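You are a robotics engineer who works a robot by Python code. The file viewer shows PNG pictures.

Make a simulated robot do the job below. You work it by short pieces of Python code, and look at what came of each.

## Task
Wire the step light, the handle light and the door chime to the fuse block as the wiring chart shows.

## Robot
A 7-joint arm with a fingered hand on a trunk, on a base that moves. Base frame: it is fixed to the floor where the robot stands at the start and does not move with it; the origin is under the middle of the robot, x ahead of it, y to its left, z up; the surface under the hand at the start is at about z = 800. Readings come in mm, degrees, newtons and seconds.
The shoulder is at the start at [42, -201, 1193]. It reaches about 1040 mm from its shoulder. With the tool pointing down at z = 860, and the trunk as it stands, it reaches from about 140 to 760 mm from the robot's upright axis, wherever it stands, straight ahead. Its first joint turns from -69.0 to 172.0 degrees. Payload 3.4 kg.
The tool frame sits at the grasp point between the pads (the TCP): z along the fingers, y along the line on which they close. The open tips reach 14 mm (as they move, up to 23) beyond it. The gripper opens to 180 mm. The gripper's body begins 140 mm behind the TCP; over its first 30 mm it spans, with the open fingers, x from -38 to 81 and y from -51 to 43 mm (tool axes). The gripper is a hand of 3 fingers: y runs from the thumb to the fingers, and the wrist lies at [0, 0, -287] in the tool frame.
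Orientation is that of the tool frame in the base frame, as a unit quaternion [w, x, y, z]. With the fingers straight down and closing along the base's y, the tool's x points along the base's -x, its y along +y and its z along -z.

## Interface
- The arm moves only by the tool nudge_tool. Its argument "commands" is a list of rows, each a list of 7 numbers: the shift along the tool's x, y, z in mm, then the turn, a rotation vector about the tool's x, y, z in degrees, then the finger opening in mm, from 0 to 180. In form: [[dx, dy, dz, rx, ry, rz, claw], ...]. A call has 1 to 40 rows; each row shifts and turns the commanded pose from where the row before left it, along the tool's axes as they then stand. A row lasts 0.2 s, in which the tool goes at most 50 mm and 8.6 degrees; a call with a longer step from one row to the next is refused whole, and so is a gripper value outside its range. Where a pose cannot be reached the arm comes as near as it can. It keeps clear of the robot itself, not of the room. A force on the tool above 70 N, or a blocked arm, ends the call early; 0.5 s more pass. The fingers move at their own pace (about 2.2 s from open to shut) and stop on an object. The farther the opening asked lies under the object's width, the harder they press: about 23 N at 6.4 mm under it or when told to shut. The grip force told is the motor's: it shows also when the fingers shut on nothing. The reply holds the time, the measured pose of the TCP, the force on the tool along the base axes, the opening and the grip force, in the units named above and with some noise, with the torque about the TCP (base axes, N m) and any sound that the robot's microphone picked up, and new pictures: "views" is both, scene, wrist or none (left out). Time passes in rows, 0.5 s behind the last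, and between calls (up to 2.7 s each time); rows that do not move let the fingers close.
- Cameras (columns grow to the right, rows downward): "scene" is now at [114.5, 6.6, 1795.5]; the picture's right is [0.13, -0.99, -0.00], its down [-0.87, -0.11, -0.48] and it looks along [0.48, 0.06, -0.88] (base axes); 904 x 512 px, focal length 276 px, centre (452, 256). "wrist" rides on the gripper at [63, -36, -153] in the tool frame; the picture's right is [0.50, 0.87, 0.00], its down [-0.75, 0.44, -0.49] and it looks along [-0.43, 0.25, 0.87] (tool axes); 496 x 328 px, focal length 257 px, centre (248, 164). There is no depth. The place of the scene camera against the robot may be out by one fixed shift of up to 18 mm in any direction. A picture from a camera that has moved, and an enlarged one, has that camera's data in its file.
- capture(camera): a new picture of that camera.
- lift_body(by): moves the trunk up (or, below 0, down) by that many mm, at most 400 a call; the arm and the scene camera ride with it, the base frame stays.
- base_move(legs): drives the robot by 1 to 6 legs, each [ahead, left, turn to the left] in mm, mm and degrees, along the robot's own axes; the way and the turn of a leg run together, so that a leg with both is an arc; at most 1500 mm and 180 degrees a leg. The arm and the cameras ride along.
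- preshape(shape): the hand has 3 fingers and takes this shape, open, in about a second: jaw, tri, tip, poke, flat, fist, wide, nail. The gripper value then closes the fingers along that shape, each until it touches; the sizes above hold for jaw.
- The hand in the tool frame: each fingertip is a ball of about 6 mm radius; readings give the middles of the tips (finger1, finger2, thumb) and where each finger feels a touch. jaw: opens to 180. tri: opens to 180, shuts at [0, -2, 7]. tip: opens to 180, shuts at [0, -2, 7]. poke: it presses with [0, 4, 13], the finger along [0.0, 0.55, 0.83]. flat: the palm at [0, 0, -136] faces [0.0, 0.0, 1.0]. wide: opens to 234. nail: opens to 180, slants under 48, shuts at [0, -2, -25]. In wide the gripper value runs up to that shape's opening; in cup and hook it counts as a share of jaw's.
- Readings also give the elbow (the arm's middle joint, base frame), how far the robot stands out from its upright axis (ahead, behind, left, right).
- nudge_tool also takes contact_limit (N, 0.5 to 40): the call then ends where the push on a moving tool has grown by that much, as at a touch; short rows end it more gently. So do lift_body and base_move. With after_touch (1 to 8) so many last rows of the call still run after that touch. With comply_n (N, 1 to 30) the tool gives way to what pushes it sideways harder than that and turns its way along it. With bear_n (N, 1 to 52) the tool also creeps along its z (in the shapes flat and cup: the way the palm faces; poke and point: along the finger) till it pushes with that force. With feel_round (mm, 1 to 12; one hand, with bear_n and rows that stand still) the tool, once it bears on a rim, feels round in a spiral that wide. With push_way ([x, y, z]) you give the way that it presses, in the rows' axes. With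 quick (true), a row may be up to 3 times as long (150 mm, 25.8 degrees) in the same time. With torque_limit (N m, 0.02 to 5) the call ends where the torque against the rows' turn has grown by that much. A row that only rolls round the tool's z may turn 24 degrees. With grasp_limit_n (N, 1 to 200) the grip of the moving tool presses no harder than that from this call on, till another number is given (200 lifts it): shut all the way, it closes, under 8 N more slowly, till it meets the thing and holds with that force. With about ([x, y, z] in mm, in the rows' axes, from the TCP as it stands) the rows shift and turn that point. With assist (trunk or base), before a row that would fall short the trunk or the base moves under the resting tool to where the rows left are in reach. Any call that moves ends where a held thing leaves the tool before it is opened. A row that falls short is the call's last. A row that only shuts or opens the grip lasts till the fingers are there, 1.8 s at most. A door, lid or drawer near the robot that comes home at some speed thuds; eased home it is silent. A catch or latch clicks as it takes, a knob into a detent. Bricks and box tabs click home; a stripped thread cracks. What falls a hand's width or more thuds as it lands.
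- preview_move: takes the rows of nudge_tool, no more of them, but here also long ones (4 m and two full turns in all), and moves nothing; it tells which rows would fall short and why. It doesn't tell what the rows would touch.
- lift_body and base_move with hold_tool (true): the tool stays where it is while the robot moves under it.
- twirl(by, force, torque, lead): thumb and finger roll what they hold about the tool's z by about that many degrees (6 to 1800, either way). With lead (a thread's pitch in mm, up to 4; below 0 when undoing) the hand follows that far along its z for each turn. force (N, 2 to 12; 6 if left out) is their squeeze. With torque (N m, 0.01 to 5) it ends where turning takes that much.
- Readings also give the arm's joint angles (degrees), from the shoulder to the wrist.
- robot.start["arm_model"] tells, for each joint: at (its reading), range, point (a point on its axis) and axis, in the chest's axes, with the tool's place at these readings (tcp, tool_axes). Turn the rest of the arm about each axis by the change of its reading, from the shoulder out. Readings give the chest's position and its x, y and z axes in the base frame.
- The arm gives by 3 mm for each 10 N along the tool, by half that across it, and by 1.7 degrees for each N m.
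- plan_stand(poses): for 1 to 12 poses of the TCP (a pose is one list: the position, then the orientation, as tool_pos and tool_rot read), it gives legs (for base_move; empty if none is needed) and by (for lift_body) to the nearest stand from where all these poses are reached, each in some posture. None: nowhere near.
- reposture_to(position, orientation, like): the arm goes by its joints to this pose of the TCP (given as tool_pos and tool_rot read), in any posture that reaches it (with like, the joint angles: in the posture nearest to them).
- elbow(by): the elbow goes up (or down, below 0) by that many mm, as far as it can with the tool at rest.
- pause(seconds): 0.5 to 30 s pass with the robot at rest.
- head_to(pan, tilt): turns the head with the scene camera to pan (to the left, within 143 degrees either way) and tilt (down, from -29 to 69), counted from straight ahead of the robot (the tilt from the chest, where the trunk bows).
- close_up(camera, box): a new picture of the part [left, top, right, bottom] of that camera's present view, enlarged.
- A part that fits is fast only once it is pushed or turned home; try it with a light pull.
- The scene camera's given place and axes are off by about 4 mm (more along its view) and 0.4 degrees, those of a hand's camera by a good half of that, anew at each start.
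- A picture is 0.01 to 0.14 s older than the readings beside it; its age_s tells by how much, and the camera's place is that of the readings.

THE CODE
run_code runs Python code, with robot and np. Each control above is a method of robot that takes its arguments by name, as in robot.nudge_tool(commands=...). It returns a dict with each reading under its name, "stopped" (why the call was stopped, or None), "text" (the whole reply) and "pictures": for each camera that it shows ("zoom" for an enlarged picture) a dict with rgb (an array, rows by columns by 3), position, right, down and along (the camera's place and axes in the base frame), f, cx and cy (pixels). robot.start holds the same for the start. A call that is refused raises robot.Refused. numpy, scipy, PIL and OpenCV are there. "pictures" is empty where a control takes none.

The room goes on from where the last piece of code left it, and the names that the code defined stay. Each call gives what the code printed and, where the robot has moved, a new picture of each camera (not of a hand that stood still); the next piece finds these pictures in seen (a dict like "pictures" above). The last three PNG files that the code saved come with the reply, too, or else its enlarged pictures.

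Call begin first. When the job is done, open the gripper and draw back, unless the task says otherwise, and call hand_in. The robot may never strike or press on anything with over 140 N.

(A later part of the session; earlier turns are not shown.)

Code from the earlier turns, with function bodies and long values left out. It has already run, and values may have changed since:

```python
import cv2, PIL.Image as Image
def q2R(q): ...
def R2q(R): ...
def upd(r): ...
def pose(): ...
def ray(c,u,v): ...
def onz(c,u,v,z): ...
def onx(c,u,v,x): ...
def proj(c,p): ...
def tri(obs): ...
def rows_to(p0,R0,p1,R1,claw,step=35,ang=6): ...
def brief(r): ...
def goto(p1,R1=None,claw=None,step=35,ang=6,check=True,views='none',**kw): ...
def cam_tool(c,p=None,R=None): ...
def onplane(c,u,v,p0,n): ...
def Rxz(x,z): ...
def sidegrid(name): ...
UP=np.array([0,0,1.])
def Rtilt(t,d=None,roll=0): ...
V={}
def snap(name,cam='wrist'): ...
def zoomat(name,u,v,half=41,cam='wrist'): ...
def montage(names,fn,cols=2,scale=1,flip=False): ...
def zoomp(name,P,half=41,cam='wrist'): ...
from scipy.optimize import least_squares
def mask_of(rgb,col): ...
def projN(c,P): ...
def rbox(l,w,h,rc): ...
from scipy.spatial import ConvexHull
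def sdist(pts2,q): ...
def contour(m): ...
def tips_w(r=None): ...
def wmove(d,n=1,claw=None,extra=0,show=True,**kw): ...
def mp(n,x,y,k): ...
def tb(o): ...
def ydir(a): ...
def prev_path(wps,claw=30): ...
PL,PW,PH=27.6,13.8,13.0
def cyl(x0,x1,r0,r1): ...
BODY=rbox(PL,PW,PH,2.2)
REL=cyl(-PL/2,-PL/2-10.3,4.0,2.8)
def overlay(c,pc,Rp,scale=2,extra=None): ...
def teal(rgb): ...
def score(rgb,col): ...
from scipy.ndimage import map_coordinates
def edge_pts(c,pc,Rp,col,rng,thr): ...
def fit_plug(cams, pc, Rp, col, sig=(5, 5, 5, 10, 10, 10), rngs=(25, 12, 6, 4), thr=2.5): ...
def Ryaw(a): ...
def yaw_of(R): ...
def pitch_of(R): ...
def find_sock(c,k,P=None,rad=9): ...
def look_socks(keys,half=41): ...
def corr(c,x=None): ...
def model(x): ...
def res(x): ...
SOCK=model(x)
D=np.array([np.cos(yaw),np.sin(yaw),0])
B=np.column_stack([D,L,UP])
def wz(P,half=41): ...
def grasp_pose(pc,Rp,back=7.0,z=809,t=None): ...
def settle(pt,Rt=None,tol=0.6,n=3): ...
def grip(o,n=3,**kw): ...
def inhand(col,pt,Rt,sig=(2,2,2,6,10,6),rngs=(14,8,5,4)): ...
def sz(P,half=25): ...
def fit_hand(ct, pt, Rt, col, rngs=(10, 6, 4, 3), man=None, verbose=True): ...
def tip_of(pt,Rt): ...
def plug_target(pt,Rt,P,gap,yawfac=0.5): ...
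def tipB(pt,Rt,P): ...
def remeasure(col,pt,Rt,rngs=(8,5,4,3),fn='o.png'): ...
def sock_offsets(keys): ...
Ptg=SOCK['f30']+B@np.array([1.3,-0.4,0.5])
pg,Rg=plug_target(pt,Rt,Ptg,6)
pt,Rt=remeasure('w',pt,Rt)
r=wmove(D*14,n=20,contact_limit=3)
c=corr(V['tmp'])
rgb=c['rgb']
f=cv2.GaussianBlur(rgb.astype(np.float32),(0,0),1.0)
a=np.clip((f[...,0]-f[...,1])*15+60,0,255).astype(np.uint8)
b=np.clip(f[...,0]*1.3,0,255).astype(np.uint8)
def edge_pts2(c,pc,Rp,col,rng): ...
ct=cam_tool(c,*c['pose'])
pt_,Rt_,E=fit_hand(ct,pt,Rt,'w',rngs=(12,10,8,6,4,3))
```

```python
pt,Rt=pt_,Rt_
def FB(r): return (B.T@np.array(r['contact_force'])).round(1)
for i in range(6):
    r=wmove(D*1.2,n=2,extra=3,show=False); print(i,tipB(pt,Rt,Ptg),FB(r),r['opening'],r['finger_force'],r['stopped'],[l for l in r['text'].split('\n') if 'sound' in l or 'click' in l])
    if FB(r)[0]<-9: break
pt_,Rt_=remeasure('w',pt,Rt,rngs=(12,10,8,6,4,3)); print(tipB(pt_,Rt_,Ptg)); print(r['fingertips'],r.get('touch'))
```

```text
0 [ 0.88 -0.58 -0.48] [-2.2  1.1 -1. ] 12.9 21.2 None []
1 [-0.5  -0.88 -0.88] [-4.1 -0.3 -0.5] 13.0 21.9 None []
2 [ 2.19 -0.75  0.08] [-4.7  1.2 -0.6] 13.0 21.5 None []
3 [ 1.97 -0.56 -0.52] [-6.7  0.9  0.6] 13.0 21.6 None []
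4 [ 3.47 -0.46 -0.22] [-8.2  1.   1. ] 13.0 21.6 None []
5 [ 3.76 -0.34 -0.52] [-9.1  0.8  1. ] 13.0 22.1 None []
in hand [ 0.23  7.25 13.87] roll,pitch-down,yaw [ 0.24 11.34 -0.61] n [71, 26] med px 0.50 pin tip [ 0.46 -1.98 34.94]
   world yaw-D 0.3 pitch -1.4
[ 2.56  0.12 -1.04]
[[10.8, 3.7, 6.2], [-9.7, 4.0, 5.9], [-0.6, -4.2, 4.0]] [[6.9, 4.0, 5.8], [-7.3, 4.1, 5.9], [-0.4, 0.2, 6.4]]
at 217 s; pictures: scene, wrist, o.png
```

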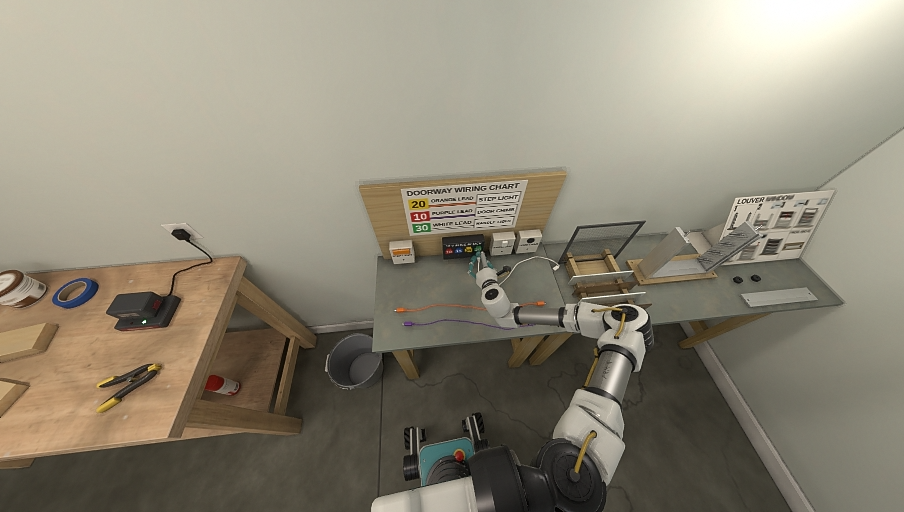

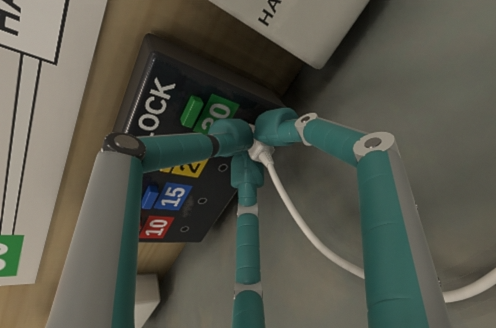

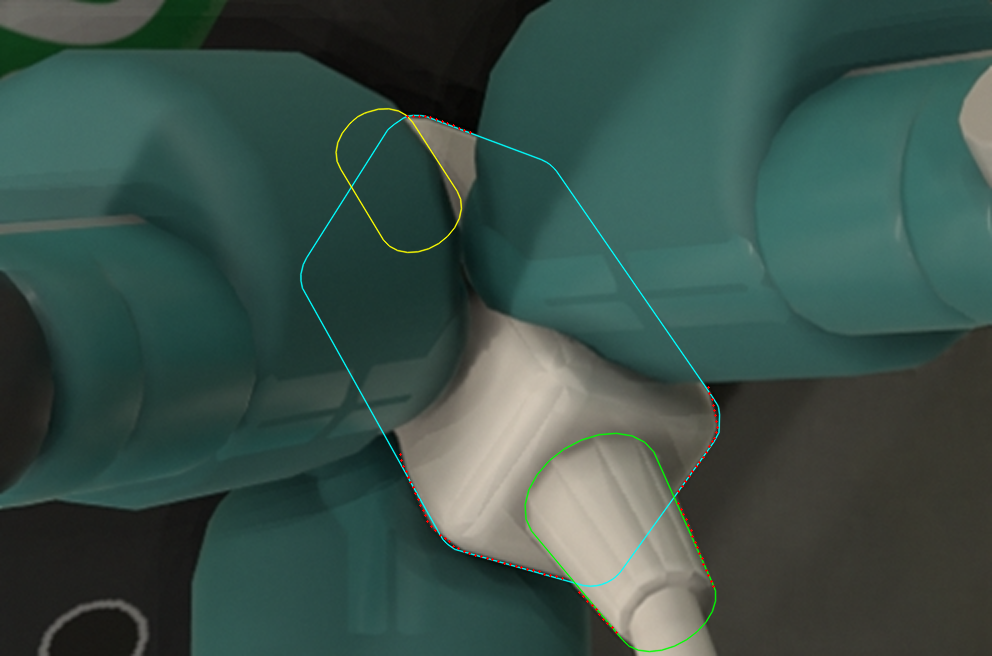

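```python
def board_shift(keys=None,verbose=True):
    keys=keys or list(SOCK)
    c0=robot.capture(camera='wrist')['pictures']['wrist']; c0['pose']=pose(); c0=corr(c0); tl=teal(c0['rgb']); ob=[]
    for k in keys:
        u,v=proj(c0,SOCK[k])
        if (SOCK[k]-c0['position'])@c0['along']<50 or not(8<u<488 and 8<v<320) or tl[int(v),int(u)]: continue
        z=corr(zoomat('tmp2',u,v,41)); uv,q,Wp=find_sock(z,k,rad=7)
        if q>0.7: ob.append((k,z,uv))
    if not ob: print('no sockets'); return None
    def res(x): return np.r_[np.concatenate([(proj(z,SOCK[k]+B@x)-uv)/0.7 for k,z,uv in ob]),x/3]
    f=least_squares(res,np.zeros(3)); sd=np.sqrt(np.diag(np.linalg.inv(f.jac.T@f.jac)))
    if verbose: print('board shift',f.x,'sd',sd,[k for k,_,_ in ob],'res',(f.fun[:-3]*0.7).round(1))
    return f.x
sh=board_shift(); print('tip rel hole',tipB(pt_,Rt_,SOCK['f30']+B@sh))
```

```text
board shift [ 0.16  0.12 -0.71] sd [0.34 0.32 0.25] ['f20', 'f15', 'f10'] res [-0.   0.1  0.1 -0.1 -0.1  0.1]
tip rel hole [ 3.7  -0.4   0.17]
at 217 s; pictures: 356_zoom.png, 357_zoom.png, 358_zoom.png
```

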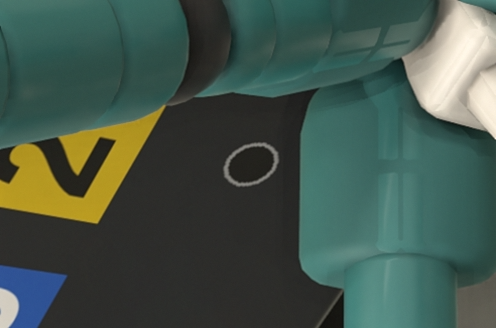

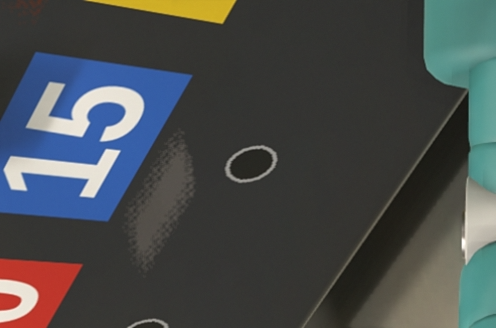

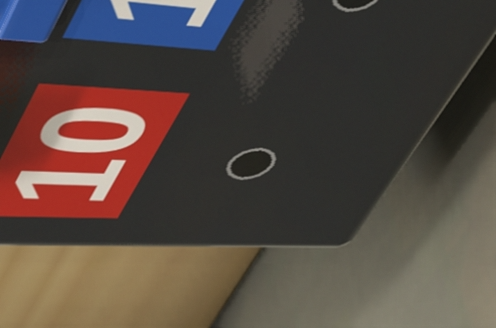

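```python
pt,Rt=pt_,Rt_
known={'time','tool_pos','tool_rot','contact_force','wrist_torque','opening','finger_force','shape','fingertips','touch','joint angles','elbow',"joints allow a turn about the tool's z of",'trunk travel left (down, up)','robot x, y, heading','stands out','chest position','chest axes','head pan, tilt'}
def extra_txt(r): return [l for l in r['text'].split('\n') if l.split(':')[0] not in known]
for i in range(6):
    r=wmove(D*1.2,n=2,extra=3,show=False); print(i,tipB(pt,Rt,SOCK['f30']),FB(r),r['opening'],r['finger_force'],extra_txt(r))
    if FB(r)[0]<-15.5: break
pt_,Rt_=remeasure('w',pt,Rt,rngs=(12,10,8,6,4,3)); sh=board_shift(); print('tip rel hole',tipB(pt_,Rt_,SOCK['f30']+B@sh)); print(r['fingertips'],r.get('touch'))
```

```text
0 [ 4.01 -0.21 -0.17] [-9.2  0.5  1.3] 13.0 22.3 ['mean force: [-9.4, 0.61, 0.8]']
1 [ 4.26 -0.89 -0.17] [-10.6  -0.1   1. ] 13.0 22.0 ['mean force: [-11.02, 0.88, 0.84]']
2 [7.07 0.41 0.33] [-9.6  0.2 -0.2] 13.0 21.2 ['mean force: [-10.07, 0.85, -0.03]']
3 [ 9.13 -0.35  0.23] [-9.4  0.2  0.9] 13.0 21.6 ['mean force: [-8.86, 0.78, 0.12]', 'heard: snap']
4 [ 9.23 -0.35  0.23] [-10.3   0.4   0. ] 13.0 21.6 ['mean force: [-9.69, 0.49, 0.2]']
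5 [ 9.5  -0.31 -0.03] [-11.4  -0.6   0.5] 13.0 21.7 ['mean force: [-11.27, 0.75, 0.27]']
in hand [ 0.68  5.66 13.93] roll,pitch-down,yaw [ 0.69 12.36 -0.94] n [72, 26] med px 0.56 pin tip [ 1.03 -3.19 35.16]
   world yaw-D 0.1 pitch -2.7
board shift [ 1.79 -0.58  1.04] sd [0.32 0.32 0.25] ['f20', 'f15', 'f10'] res [ 0. -0.  0.  0. -0.  0.]
tip rel hole [ 8.44 -0.29 -0.07]
[[10.8, 3.7, 6.2], [-9.7, 4.0, 5.9], [-0.6, -4.2, 4.0]] [[7.0, 3.4, 5.8], [-7.3, 3.3, 6.1], [0.6, -0.1, 6.6]]
at 223 s; pictures: scene, wrist, o.png
```

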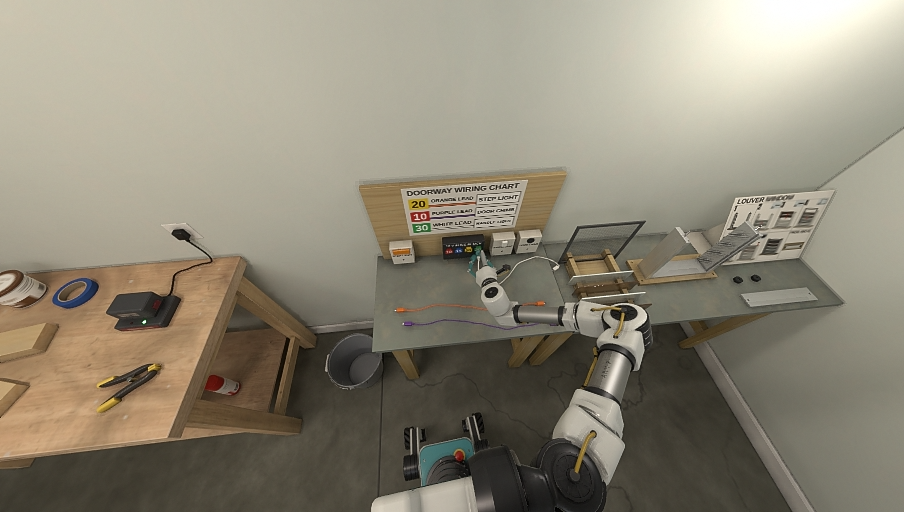

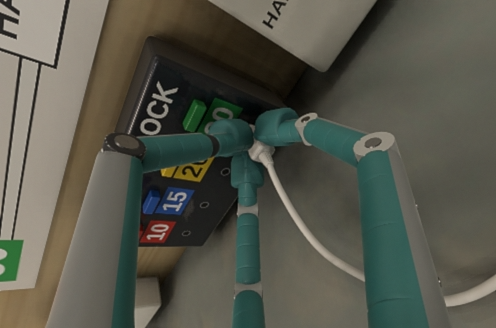

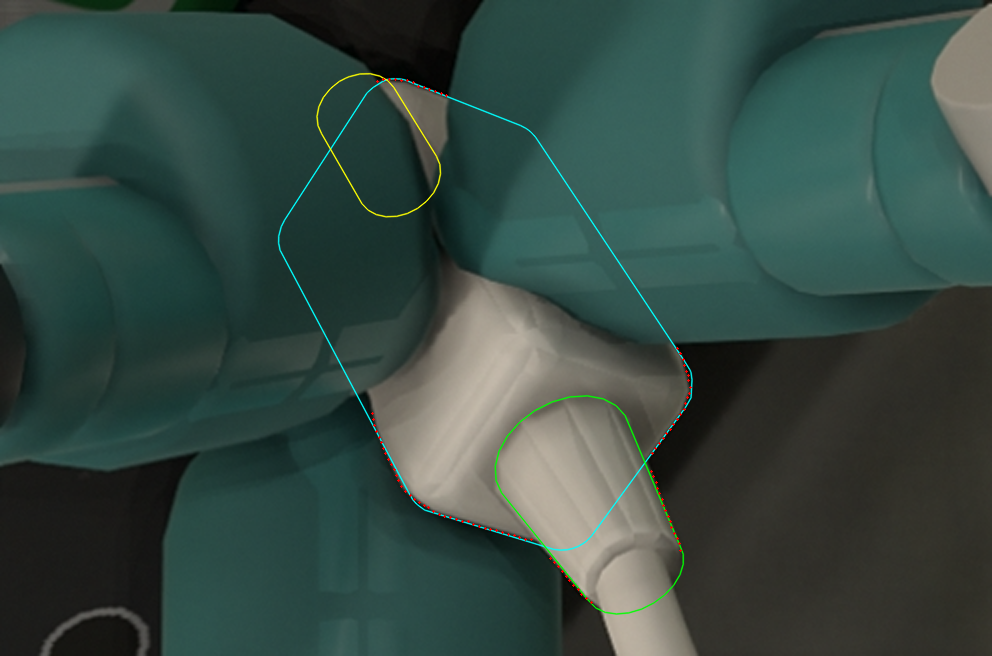

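```python
def MF(r): return (B.T@np.array(r.get('mean force',r['contact_force']))).round(1)
for i in range(4):
    r=wmove(D*1.2,n=2,extra=3,show=False); print(i,tipB(pt,Rt,SOCK['f30']),MF(r),extra_txt(r)[1:])
    if MF(r)[0]<-14.5: break
for i in range(12):
    r=wmove(-D*(2.5 if MF(r)[0]<-2 else 1.0),n=2,extra=3,show=False); print(i,tipB(pt,Rt,SOCK['f30']),MF(r),extra_txt(r)[1:])
    if MF(r)[0]>2.5: break
pt_,Rt_=remeasure('w',pt,Rt,rngs=(12,10,8,6,4,3)); sh=board_shift(); print('tip rel hole',tipB(pt_,Rt_,SOCK['f30']+B@sh))
```

```text
0 [ 9.95  1.92 -0.63] [-13.6  -0.6   0.4] []
1 [11.13 -0.6  -0.93] [-15.   -0.4   1.3] []
0 [10.77 -0.76 -0.77] [-11.2   1.1  -0.1] []
1 [ 8.67 -0.41 -0.07] [-6.2  0.9 -0.6] []
2 [ 8.37 -0.52 -0.1 ] [-3.3  1.3 -1.1] []
3 [7.79 0.83 0.43] [ 0.3  2.2 -3.2] []
4 [7.54 0.67 0.46] [ 2.7  1.3 -2.6] []
in hand [ 1.12  6.51 16.41] roll,pitch-down,yaw [ 0.93 11.31 -0.78] n [66, 28] med px 0.49 pin tip [ 1.39 -2.72 37.47]
   world yaw-D -0.0 pitch -1.2
board shift [ 0.99 -0.1   0.38] sd [0.33 0.32 0.25] ['f20', 'f15', 'f10'] res [-0.1 -0.1 -0.2  0.   0.3  0.2]
tip rel hole [ 9.17 -0.13 -0.31]
at 234 s; pictures: scene, wrist, o.png
```

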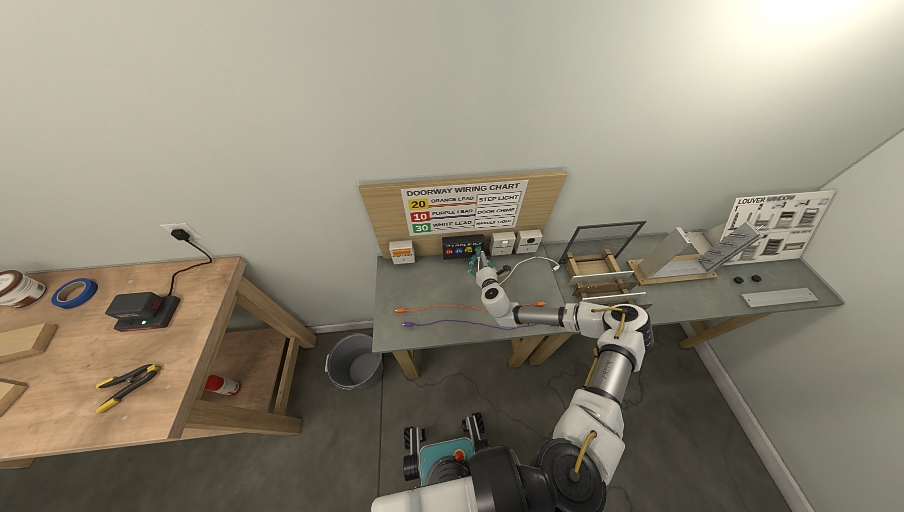

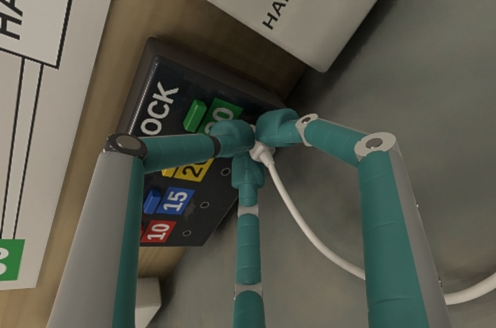

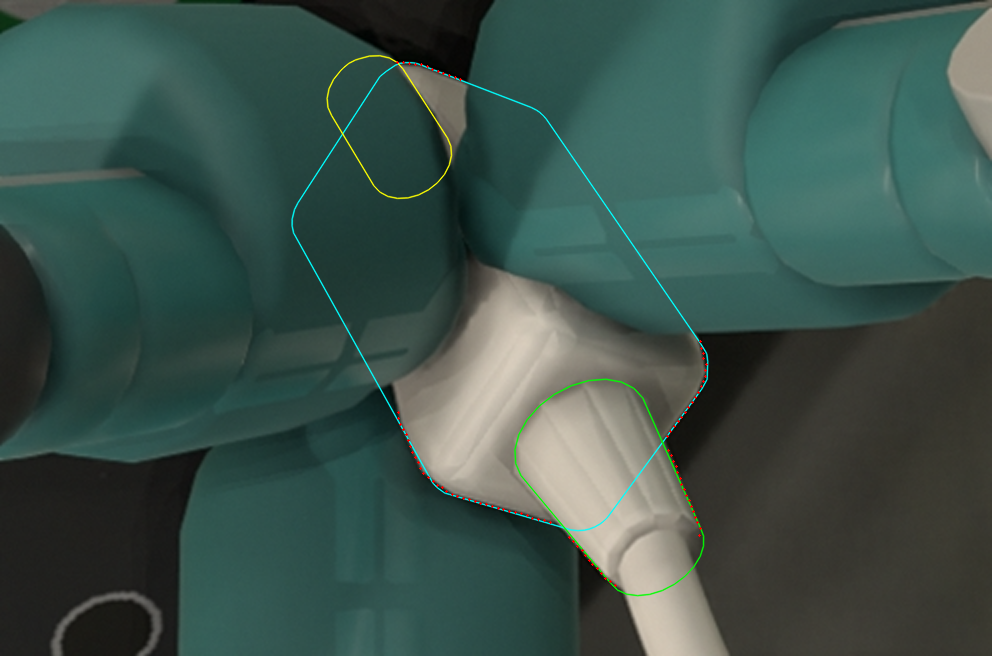

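```python
r=wmove(B@np.array([1.5,0.5,-1.2]),n=2,extra=3,show=False); print(MF(r))
grip(18); grip(28)
r=wmove(-D*10+UP*14,n=6,contact_limit=3); print(extra_txt(r))
r=wmove(-D*25+UP*25,n=5,contact_limit=3); print(extra_txt(r))
grip(60,n=2)
c=wz(SOCK['f30']-D*15,half=60); Image.fromarray(overlay(c,SOCK['f30']-D*PL/2,B)).save('o.png')
s=sz(np.array([540,-380,810.]),half=70); Image.fromarray(s['rgb']).save('o2.png')
```

```text
[0.2 0.3 0. ]
t 236.9 pos [614.1, -248.7, 855.7] rot [0.37, -0.578, 0.613, -0.391] F [-0.1, -0.3, -0.3] T [0.02, 0.0, 0.0] open 17.4 ff 0.0 stop None
   tips [[12.9, 5.9, 6.3], [-12.5, 4.9, 5.7], [-0.3, -5.8, 3.8]] touch [[7.3, 4.4, 6.2], [-6.5, 4.3, 6.1], None]
t 237.9 pos [614.0, -248.7, 855.4] rot [0.369, -0.579, 0.613, -0.39] F [0.2, 1.3, 0.7] T [0.0, 0.03, -0.01] open 27.7 ff 0.1 stop None
   tips [[17.8, 10.1, 6.7], [-17.7, 9.9, 6.9], [0.0, -20.8, 6.5]] touch None
t 239.6 pos [603.2, -248.6, 867.9] rot [0.369, -0.579, 0.613, -0.39] F [0.4, 0.9, 0.6] T [-0.05, 0.01, -0.01] open 27.7 ff 0.0 stop None
[]
t 241.7 pos [578.9, -247.0, 892.3] rot [0.369, -0.579, 0.613, -0.39] F [-0.1, -0.2, 0.7] T [0.0, 0.02, -0.01] open 27.7 ff 0.0 stop None
[]
t 242.6 pos [578.9, -247.2, 892.5] rot [0.369, -0.579, 0.613, -0.39] F [-0.2, 1.2, -0.7] T [0.02, 0.0, 0.01] open 58.5 ff 0.0 stop None
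   tips [[32.1, 18.0, 7.0], [-30.3, 18.0, 6.7], [-0.5, -36.4, 7.8]] touch None
at 243 s; pictures: scene, wrist, o.png, o2.png
```

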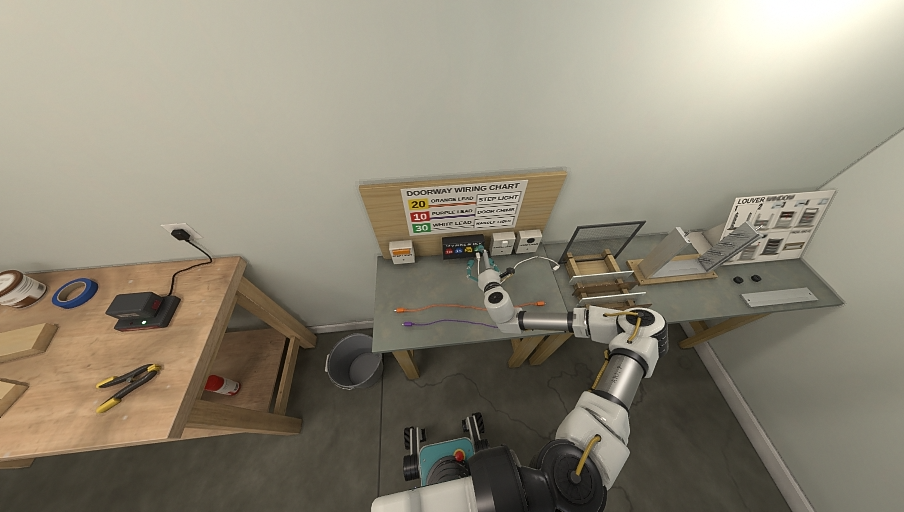

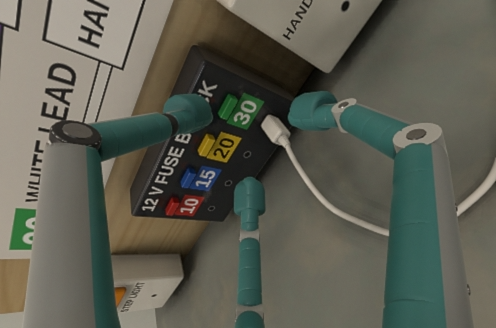

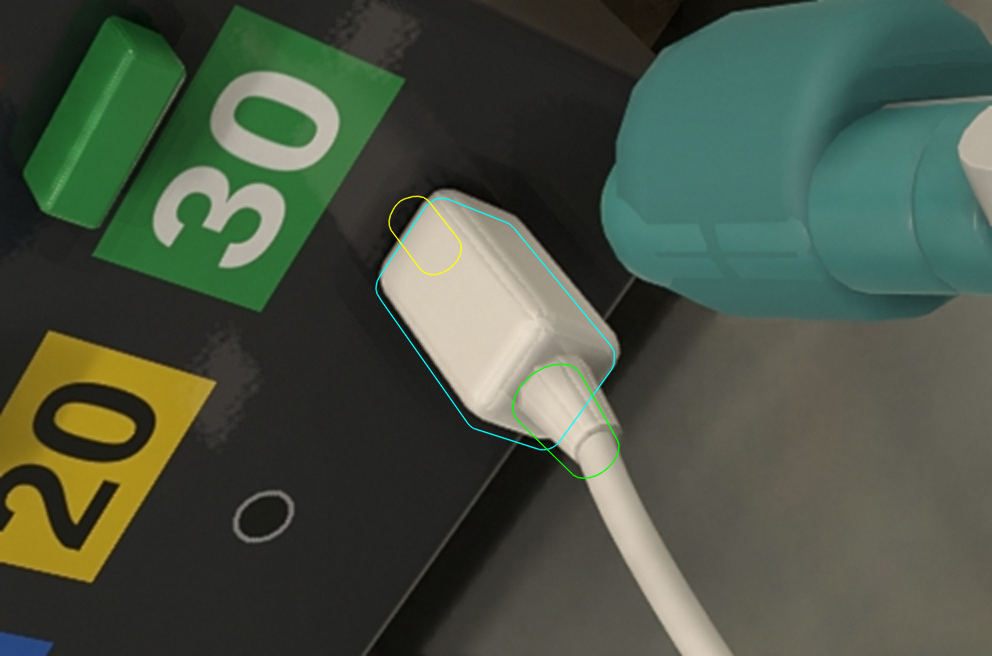

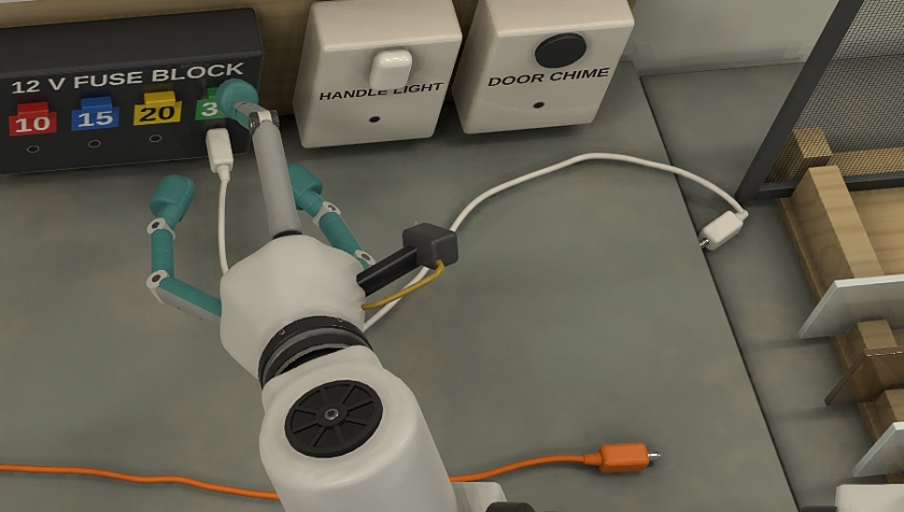

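```python
r=goto([520,-240,960],step=20)
r=goto([480,-100,980],Rtilt(55,ydir(40),-90),step=25,ang=5)
s=sz(np.array([520,-450,810.]),half=75); Image.fromarray(s['rgb']).save('o.png'); sA=s
s=sz(np.array([530,-570,810.]),half=26); Image.fromarray(s['rgb']).save('o2.png'); sB=s
```

```text
t 244.1 pos [519.3, -239.5, 960.3] rot [0.369, -0.579, 0.613, -0.39] F [0.4, -0.6, 0.4] T [-0.02, 0.02, 0.01] open 58.5 ff 0.1 stop None
t 246.5 pos [479.8, -99.2, 981.0] rot [-0.419, 0.803, -0.376, 0.194] F [-0.2, -0.9, 0.5] T [0.02, 0.01, -0.05] open 58.5 ff 0.0 stop None
at 247 s; pictures: scene, wrist, o.png, o2.png
```

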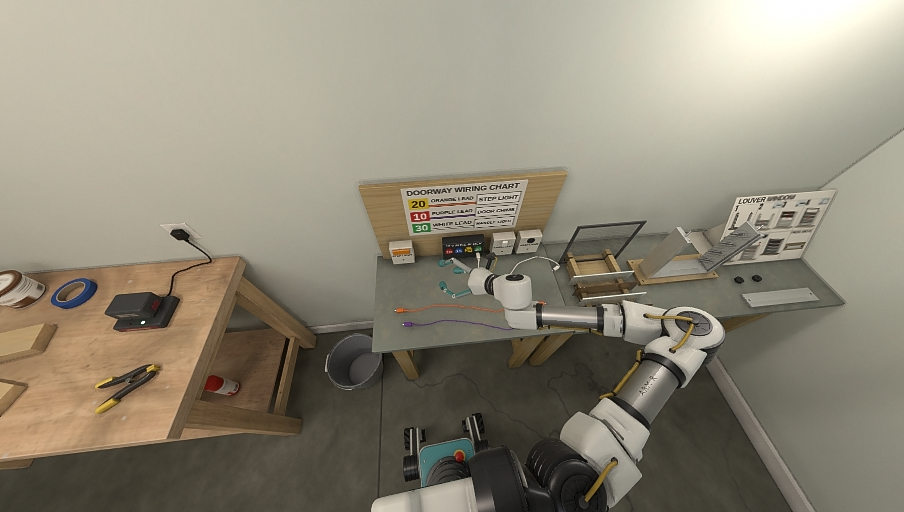

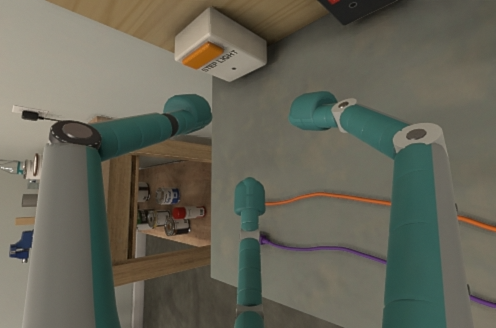

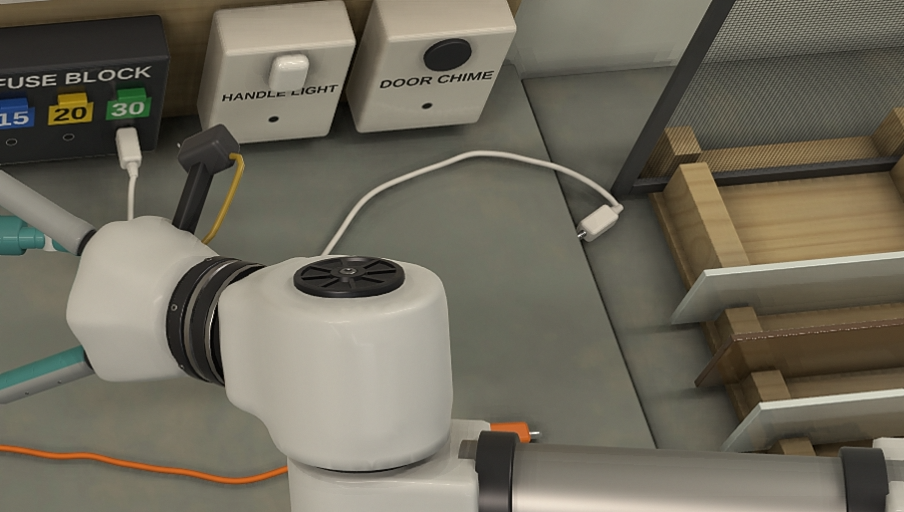

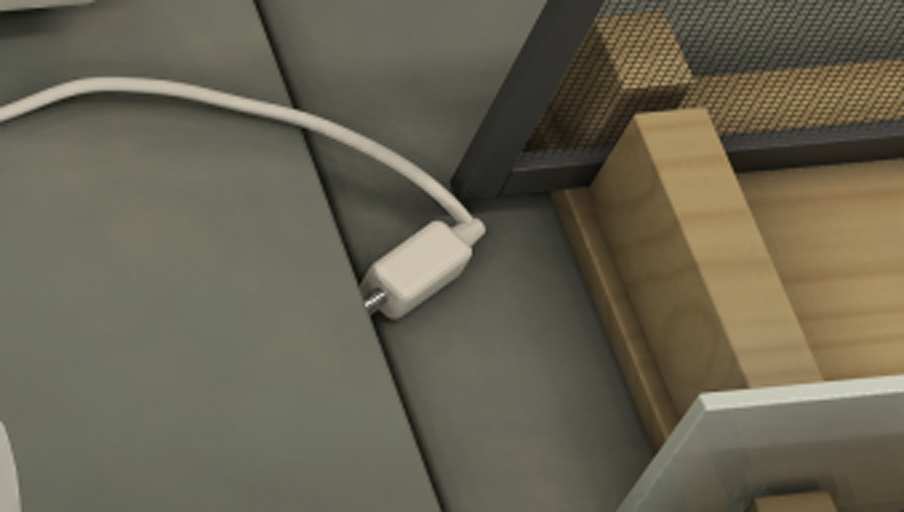

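```python
_brief=brief
def brief(r):
    _brief(r); e=[l for l in extra_txt(r) if not l.startswith('mean force') and not l.startswith('stopped')]
    if e: print('   !!',e)
r=goto([480,-250,980],Rtilt(30,ydir(-30),-90),step=25,ang=5)
r=goto([490,-380,940],Rtilt(25,ydir(-75),-90),claw=90,step=25,ang=5); print(r['joint angles'],r['elbow'])
a1=corr(snap('a1')); z1=wz(np.array([525,-560,790.]),half=70)
r=goto([420,-400,940],step=25); a2=corr(snap('a2')); z2=wz(np.array([525,-560,790.]),half=70)
montage([a1['rgb'],z1['rgb'],a2['rgb'],z2['rgb']],'o.png',scale=1.5)
```

```text
t 250.1 pos [481.0, -249.1, 980.0] rot [0.127, -0.483, 0.836, -0.226] F [-0.4, 0.2, -1.0] T [-0.02, -0.04, 0.0] open 58.7 ff 0.0 stop None
t 252.7 pos [490.8, -380.9, 941.2] rot [0.028, -0.128, 0.968, -0.212] F [-0.2, 0.5, 0.3] T [0.0, -0.01, 0.01] open 88.9 ff 0.0 stop None
[112.8, 50.4, -117.4, 106.7, 78.3, -90.4, -50.0] [167.9, -477.7, 1272.5]
t 254.1 pos [420.6, -398.7, 938.4] rot [0.029, -0.127, 0.968, -0.213] F [-0.1, 0.6, -0.7] T [-0.02, 0.01, -0.01] open 88.9 ff 0.0 stop None
at 254 s; pictures: scene, wrist, o.png
```

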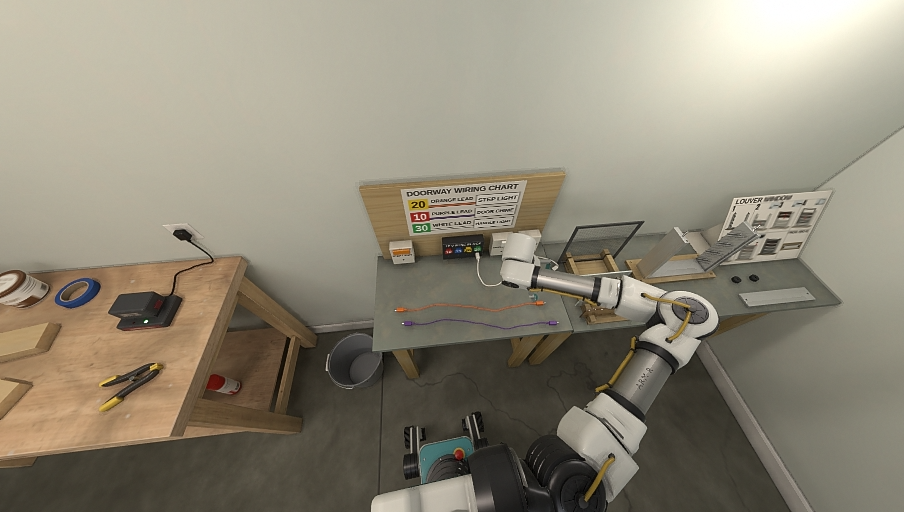

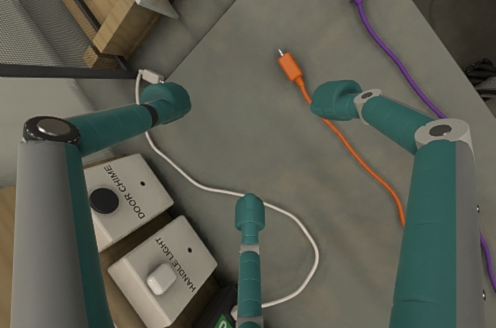

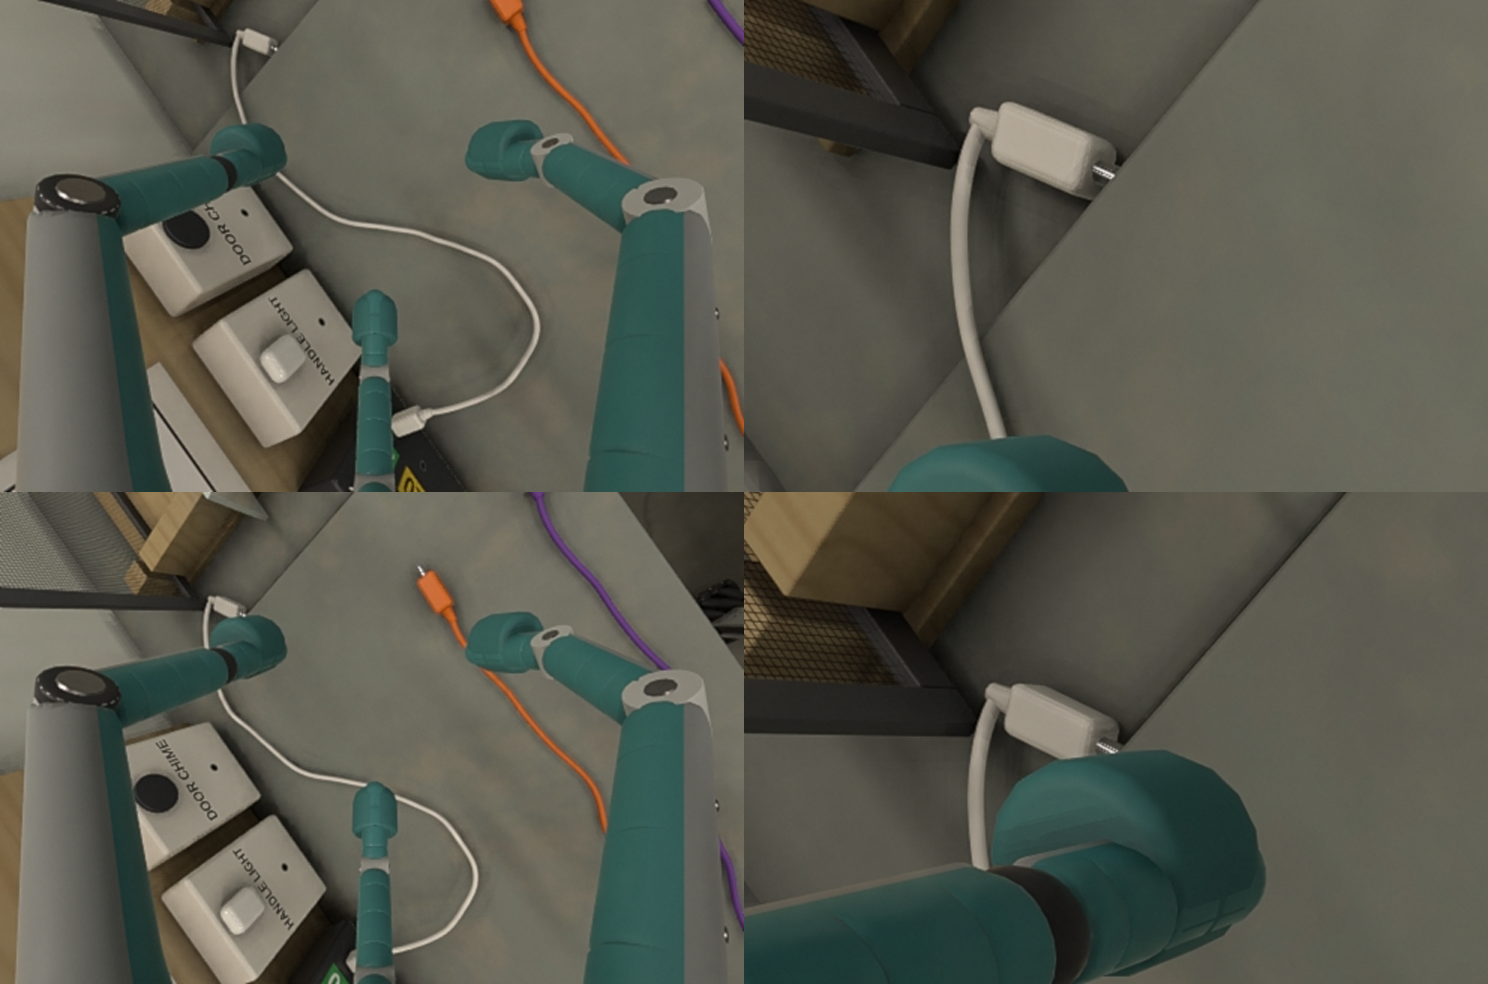

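```python
V['z1']=z1;V['z2']=z2;V['a1c']=a1;V['a2c']=a2
print('relief end',tri([mp('z1',977,115,1),mp('z2',992,691,3)]))
print('pin base',tri([mp('z1',1095,172,1),mp('z2',1098,744,3)]))
print('frame corner',tri([mp('z1',960,165,1),mp('z2',975,735,3)]))
def polyline(pts,n=300):
    pts=np.array(pts,float); s=np.r_[0,np.cumsum(np.linalg.norm(np.diff(pts,axis=0),axis=1))]; t=np.linspace(0,s[-1],n)
    return np.c_[np.interp(t,s,pts[:,0]),np.interp(t,s,pts[:,1])]
c1=np.array([(428,413),(470,402),(505,387),(528,355),(537,325),(520,290),(490,260),(415,232),(340,221),(310,200),(280,175),(243,120),(234,75),(238,38)])/1.5
c2=polyline((np.array([(355,958),(393,950),(435,940),(465,912),(476,878),(462,845),(443,820),(400,797),(355,781),(305,773),(260,740),(228,713),(220,690),(207,645),(208,602)])-[0,492])/1.5)
for u,v in c1:
    o,d=ray(a1,u,v); zs=np.arange(750,860,0.5); Pz=o+np.outer((zs-o[2])/d[2],d); q=projN(a2,Pz)
    dd=np.linalg.norm(q[:,None]-c2[None],axis=2).min(1); i=dd.argmin(); print(Pz[i].round(0),round(dd[i],1),'flat',onz(a1,u,v,802.3).round(0))
print('table edge',onz(z1,(860-744)/1.5,485/1.5,800),onz(z1,(1258-744)/1.5,2/1.5,800))
```

```text
relief end (array([ 545.16, -595.14,  790.86]), [array([0.1, 0. ]), array([-0.1, -0.1])])
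pin base (array([ 532.68, -565.25,  785.96]), [array([-0.5, -0.3]), array([0.5, 0.2])])
frame corner (array([ 555.57, -589.42,  794.41]), [array([-0.6, -0.3]), array([0.5, 0.2])])
[ 595. -254.  852.] 0.0 flat [ 630. -230.  802.]
[ 563. -245.  847.] 0.0 flat [ 589. -223.  802.]
[ 528. -251.  860.] 0.7 flat [ 554. -221.  802.]
[ 518. -241.  812.] 0.1 flat [ 522. -236.  802.]
[ 498. -258.  813.] 0.5 flat [ 501. -254.  802.]
[ 493. -285.  808.] 0.2 flat [ 494. -283.  802.]
[ 496. -315.  807.] 0.2 flat [ 498. -314.  802.]
[ 530. -366.  803.] 0.6 flat [ 530. -366.  802.]
[ 577. -414.  802.] 0.0 flat [ 577. -414.  802.]
[ 586. -445.  804.] 0.3 flat [ 587. -445.  802.]
[ 589. -476.  814.] 0.5 flat [ 595. -480.  802.]
[ 595. -544.  792.] 0.0 flat [ 590. -538.  802.]
[ 578. -582.  784.] 0.1 flat [ 569. -569.  802.]
[ 540. -578.  811.] 0.1 flat [ 544. -584.  802.]
table edge [ 634.39 -559.2   800.  ] [ 474.84 -548.17  800.  ]
at 254 s; pictures: none, as the robot has not moved
```

```python
Cg=np.array([553,-390,802.3]); Rc=Rtilt(55,ydir(-46),-90)
r=goto([480,-350,920],Rc,claw=40,step=25,ang=5)
r=goto(Cg+[0,0,45]-ydir(-46)*15,step=15); upd(robot.pause(seconds=0.5)); print(r['joint angles'],r['elbow'])
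c=wz(Cg,half=70); im=cv2.resize(c['rgb'],None,fx=2,fy=2,interpolation=cv2.INTER_CUBIC)
for s_ in range(-40,41,10):
    u,v=proj(c,Cg+ydir(-46)*s_)*2; cv2.circle(im,(int(u),int(v)),3,(255,0,0) if s_ else (0,0,255),-1)
Image.fromarray(im).save('o.png')
```

```text
t 256.6 pos [479.6, -350.2, 920.0] rot [0.175, -0.333, 0.822, -0.428] F [-0.2, -0.1, 0.3] T [0.0, -0.01, -0.01] open 40.5 ff 0.0 stop None
t 258.4 pos [542.6, -380.2, 849.3] rot [0.175, -0.333, 0.822, -0.428] F [-0.1, -0.4, -0.6] T [0.02, -0.02, -0.03] open 40.5 ff 0.2 stop None
[92.9, 49.5, -124.1, 112.0, 25.1, -88.5, -51.4] [180.0, -474.2, 1166.0]
at 259 s; pictures: scene, wrist, o.png
```

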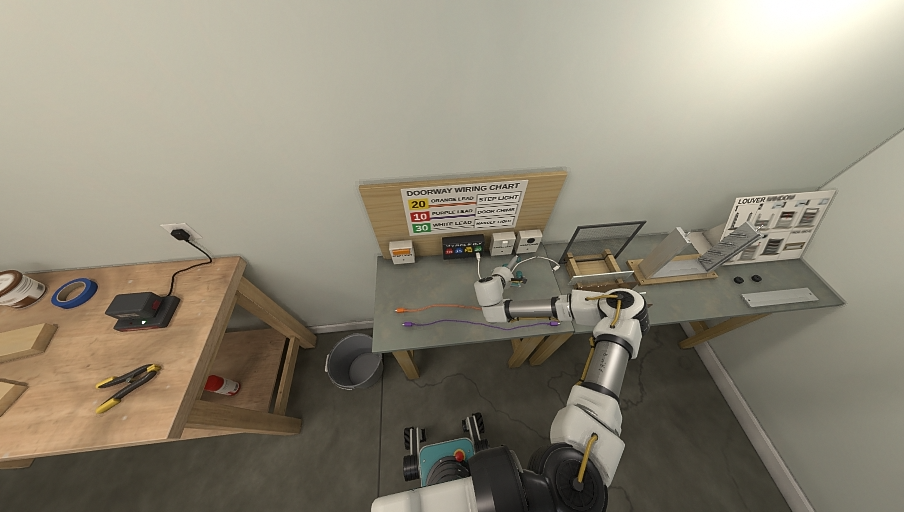

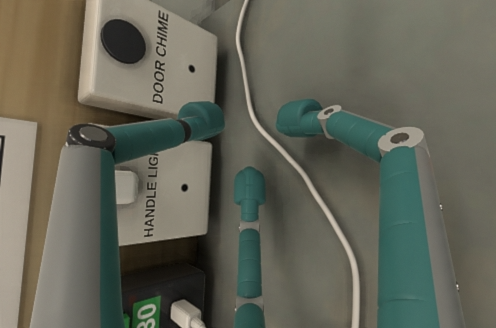

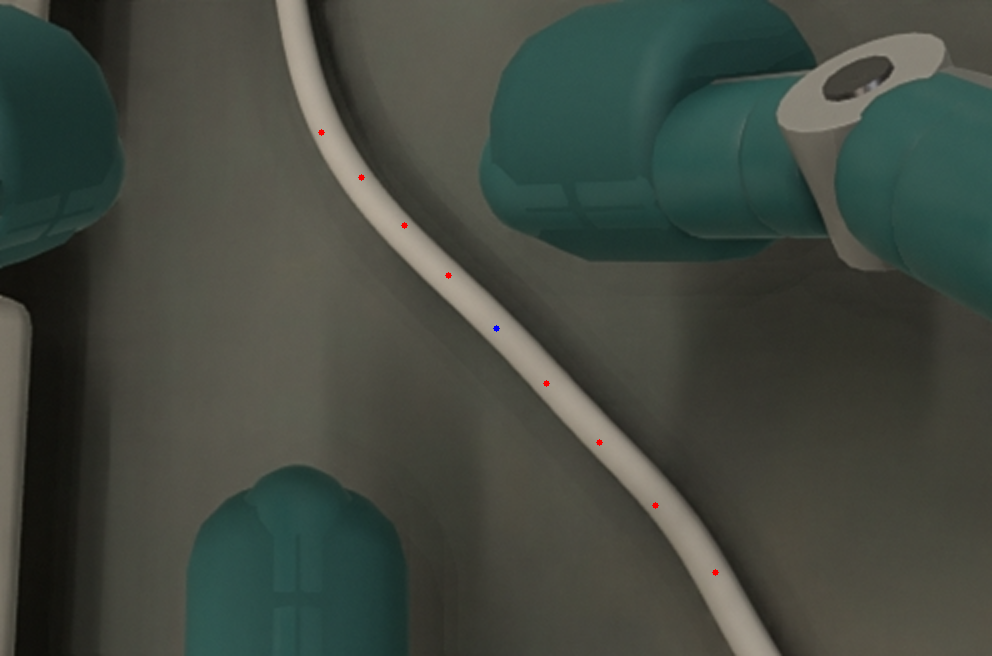

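```python
G=Cg+ydir(-46)*10; G[2]=807
pg=G-Rc@np.array([0,5,7])
r=goto(pg+[0,0,14],Rc,claw=22,step=10); settle(pg+[0,0,14],Rc,n=2)
r=wmove([0,0,-16],n=16,contact_limit=2); print(tips_w(),r.get('touch'))
grip(11)
r=wmove([0,0,-6],n=8,contact_limit=3); print(tips_w(),r.get('touch'))
c1=wz(G)
grip(0,n=4); print(tips_w())
c2=wz(G)
montage([c1['rgb'],c2['rgb']],'o.png',scale=1.5)
```

```text
t 260.1 pos [558.5, -396.4, 828.7] rot [0.175, -0.333, 0.822, -0.428] F [0.0, 0.8, 0.4] T [-0.03, -0.02, -0.01] open 18.8 ff 0.1 stop None
t 261.4 pos [558.6, -393.2, 829.1] rot [0.175, -0.333, 0.823, -0.427] F [-0.2, -0.8, -0.4] T [0.02, 0.04, -0.03] open 21.9 ff 0.0 stop None
t 264.8 pos [557.5, -393.9, 817.2] rot [0.175, -0.333, 0.823, -0.426] F [-0.5, -0.3, 0.7] T [0.01, -0.01, -0.01] open 22.0 ff 0.0 stop stopped in row 15: the force on the tool changed by as much as was asked; the commanded pose now lies on the row's line, as far along as the tool got
[[ 548.31 -405.04  806.36]
 [ 568.96 -384.39  806.77]
 [ 569.76 -405.15  827.76]] [[22.5, 16.3, 7.0], [-21.8, 15.3, 6.3], None]
t 266.3 pos [557.8, -393.9, 817.0] rot [0.175, -0.333, 0.823, -0.426] F [0.0, 0.2, 0.0] T [0.03, 0.04, -0.02] open 9.8 ff 0.1 stop None
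   tips [[11.6, 6.4, 6.5], [-10.7, 5.0, 8.9], [0.0, -11.1, 6.9]] touch None
t 268.3 pos [557.8, -392.9, 816.5] rot [0.175, -0.333, 0.822, -0.427] F [0.0, 1.2, 2.5] T [0.03, 0.05, -0.01] open 10.3 ff 0.1 stop stopped in row 8: the force on the tool changed by as much as was asked; the commanded pose now lies on the row's line, as far along as the tool got
[[ 552.35 -401.31  807.45]
 [ 566.53 -388.36  808.2 ]
 [ 566.17 -401.53  821.63]] [[16.7, 13.7, 7.1], [-17.3, 15.1, 7.8], None]
t 269.9 pos [557.8, -393.4, 816.1] rot [0.175, -0.333, 0.822, -0.427] F [-0.2, -0.6, 0.2] T [0.0, 0.0, 0.01] open 0.0 ff 22.9 stop None
   tips [[5.1, 4.0, 8.1], [-3.4, 3.6, 8.6], [-1.1, -1.3, 6.2]] touch None
[[ 557.19 -400.05  808.16]
 [ 563.73 -394.58  808.23]
 [ 562.65 -396.8   813.61]]
at 270 s; pictures: scene, wrist, o.png
```

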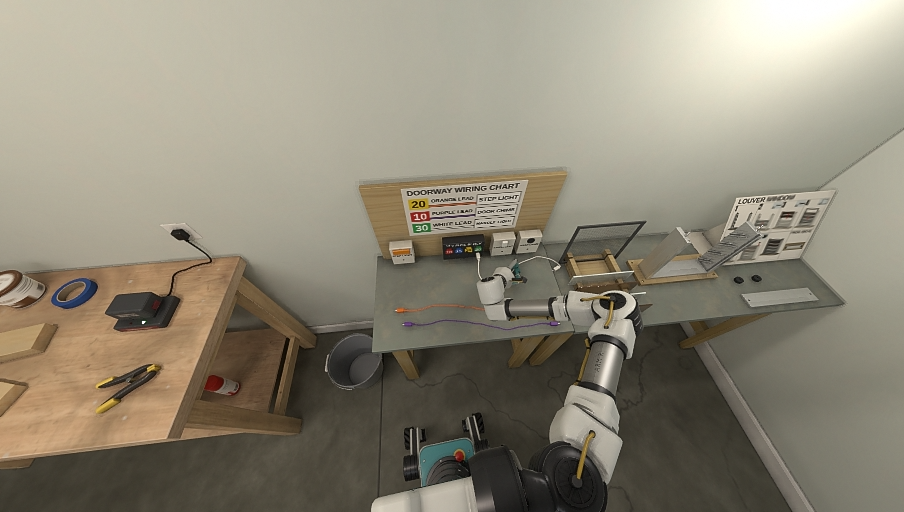

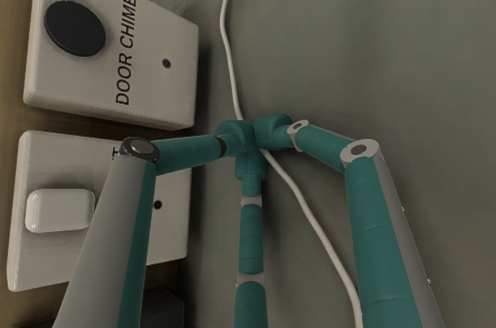

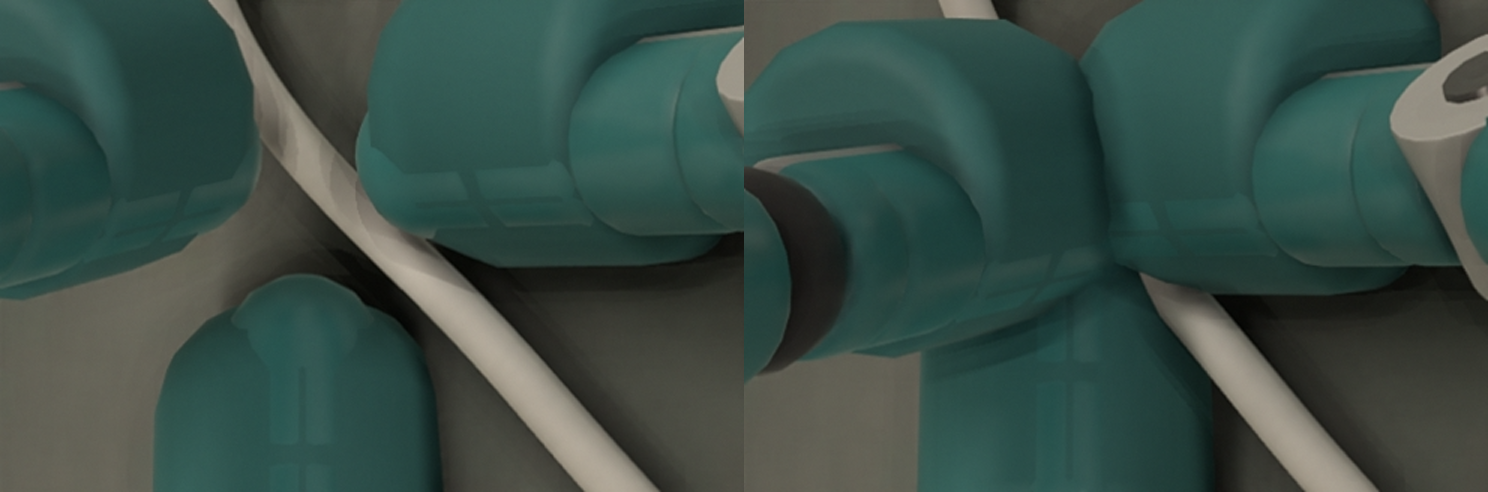

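```python
grip(20)
r=wmove([0,0,40],n=3)
r=goto([500,-330,870],claw=70,step=20); upd(robot.pause(seconds=0.5))
k1=corr(snap('k1')); k1z=wz(np.array([500,-285,806.]),half=90)
r=goto([575,-350,870],step=20); upd(robot.pause(seconds=0.5))
k2=corr(snap('k2')); k2z=wz(np.array([500,-285,806.]),half=90)
montage([k1['rgb'],k1z['rgb'],k2['rgb'],k2z['rgb']],'o.png',scale=1.5)
```

```text
t 271.4 pos [560.6, -392.4, 817.6] rot [0.176, -0.333, 0.822, -0.427] F [0.5, 0.5, 5.5] T [-0.02, 0.02, 0.0] open 21.8 ff 0.1 stop None
   tips [[14.2, 8.0, 7.2], [-14.6, 8.1, 7.2], [0.4, -17.2, 6.7]] touch [[21.8, 16.2, 7.4], [-22.1, 16.3, 7.6], None]
t 272.5 pos [557.9, -392.1, 853.3] rot [0.173, -0.333, 0.823, -0.426] F [-0.4, 0.2, 0.3] T [-0.03, 0.0, 0.02] open 20.3 ff 0.0 stop None
t 274.0 pos [501.8, -331.0, 871.5] rot [0.176, -0.333, 0.823, -0.426] F [0.5, 0.1, -0.5] T [0.0, 0.04, -0.04] open 69.3 ff 0.0 stop None
t 275.9 pos [573.9, -350.0, 869.9] rot [0.173, -0.333, 0.823, -0.426] F [0.0, 0.6, 0.5] T [-0.02, -0.02, -0.01] open 69.4 ff 0.2 stop None
at 276 s; pictures: scene, wrist, o.png
```

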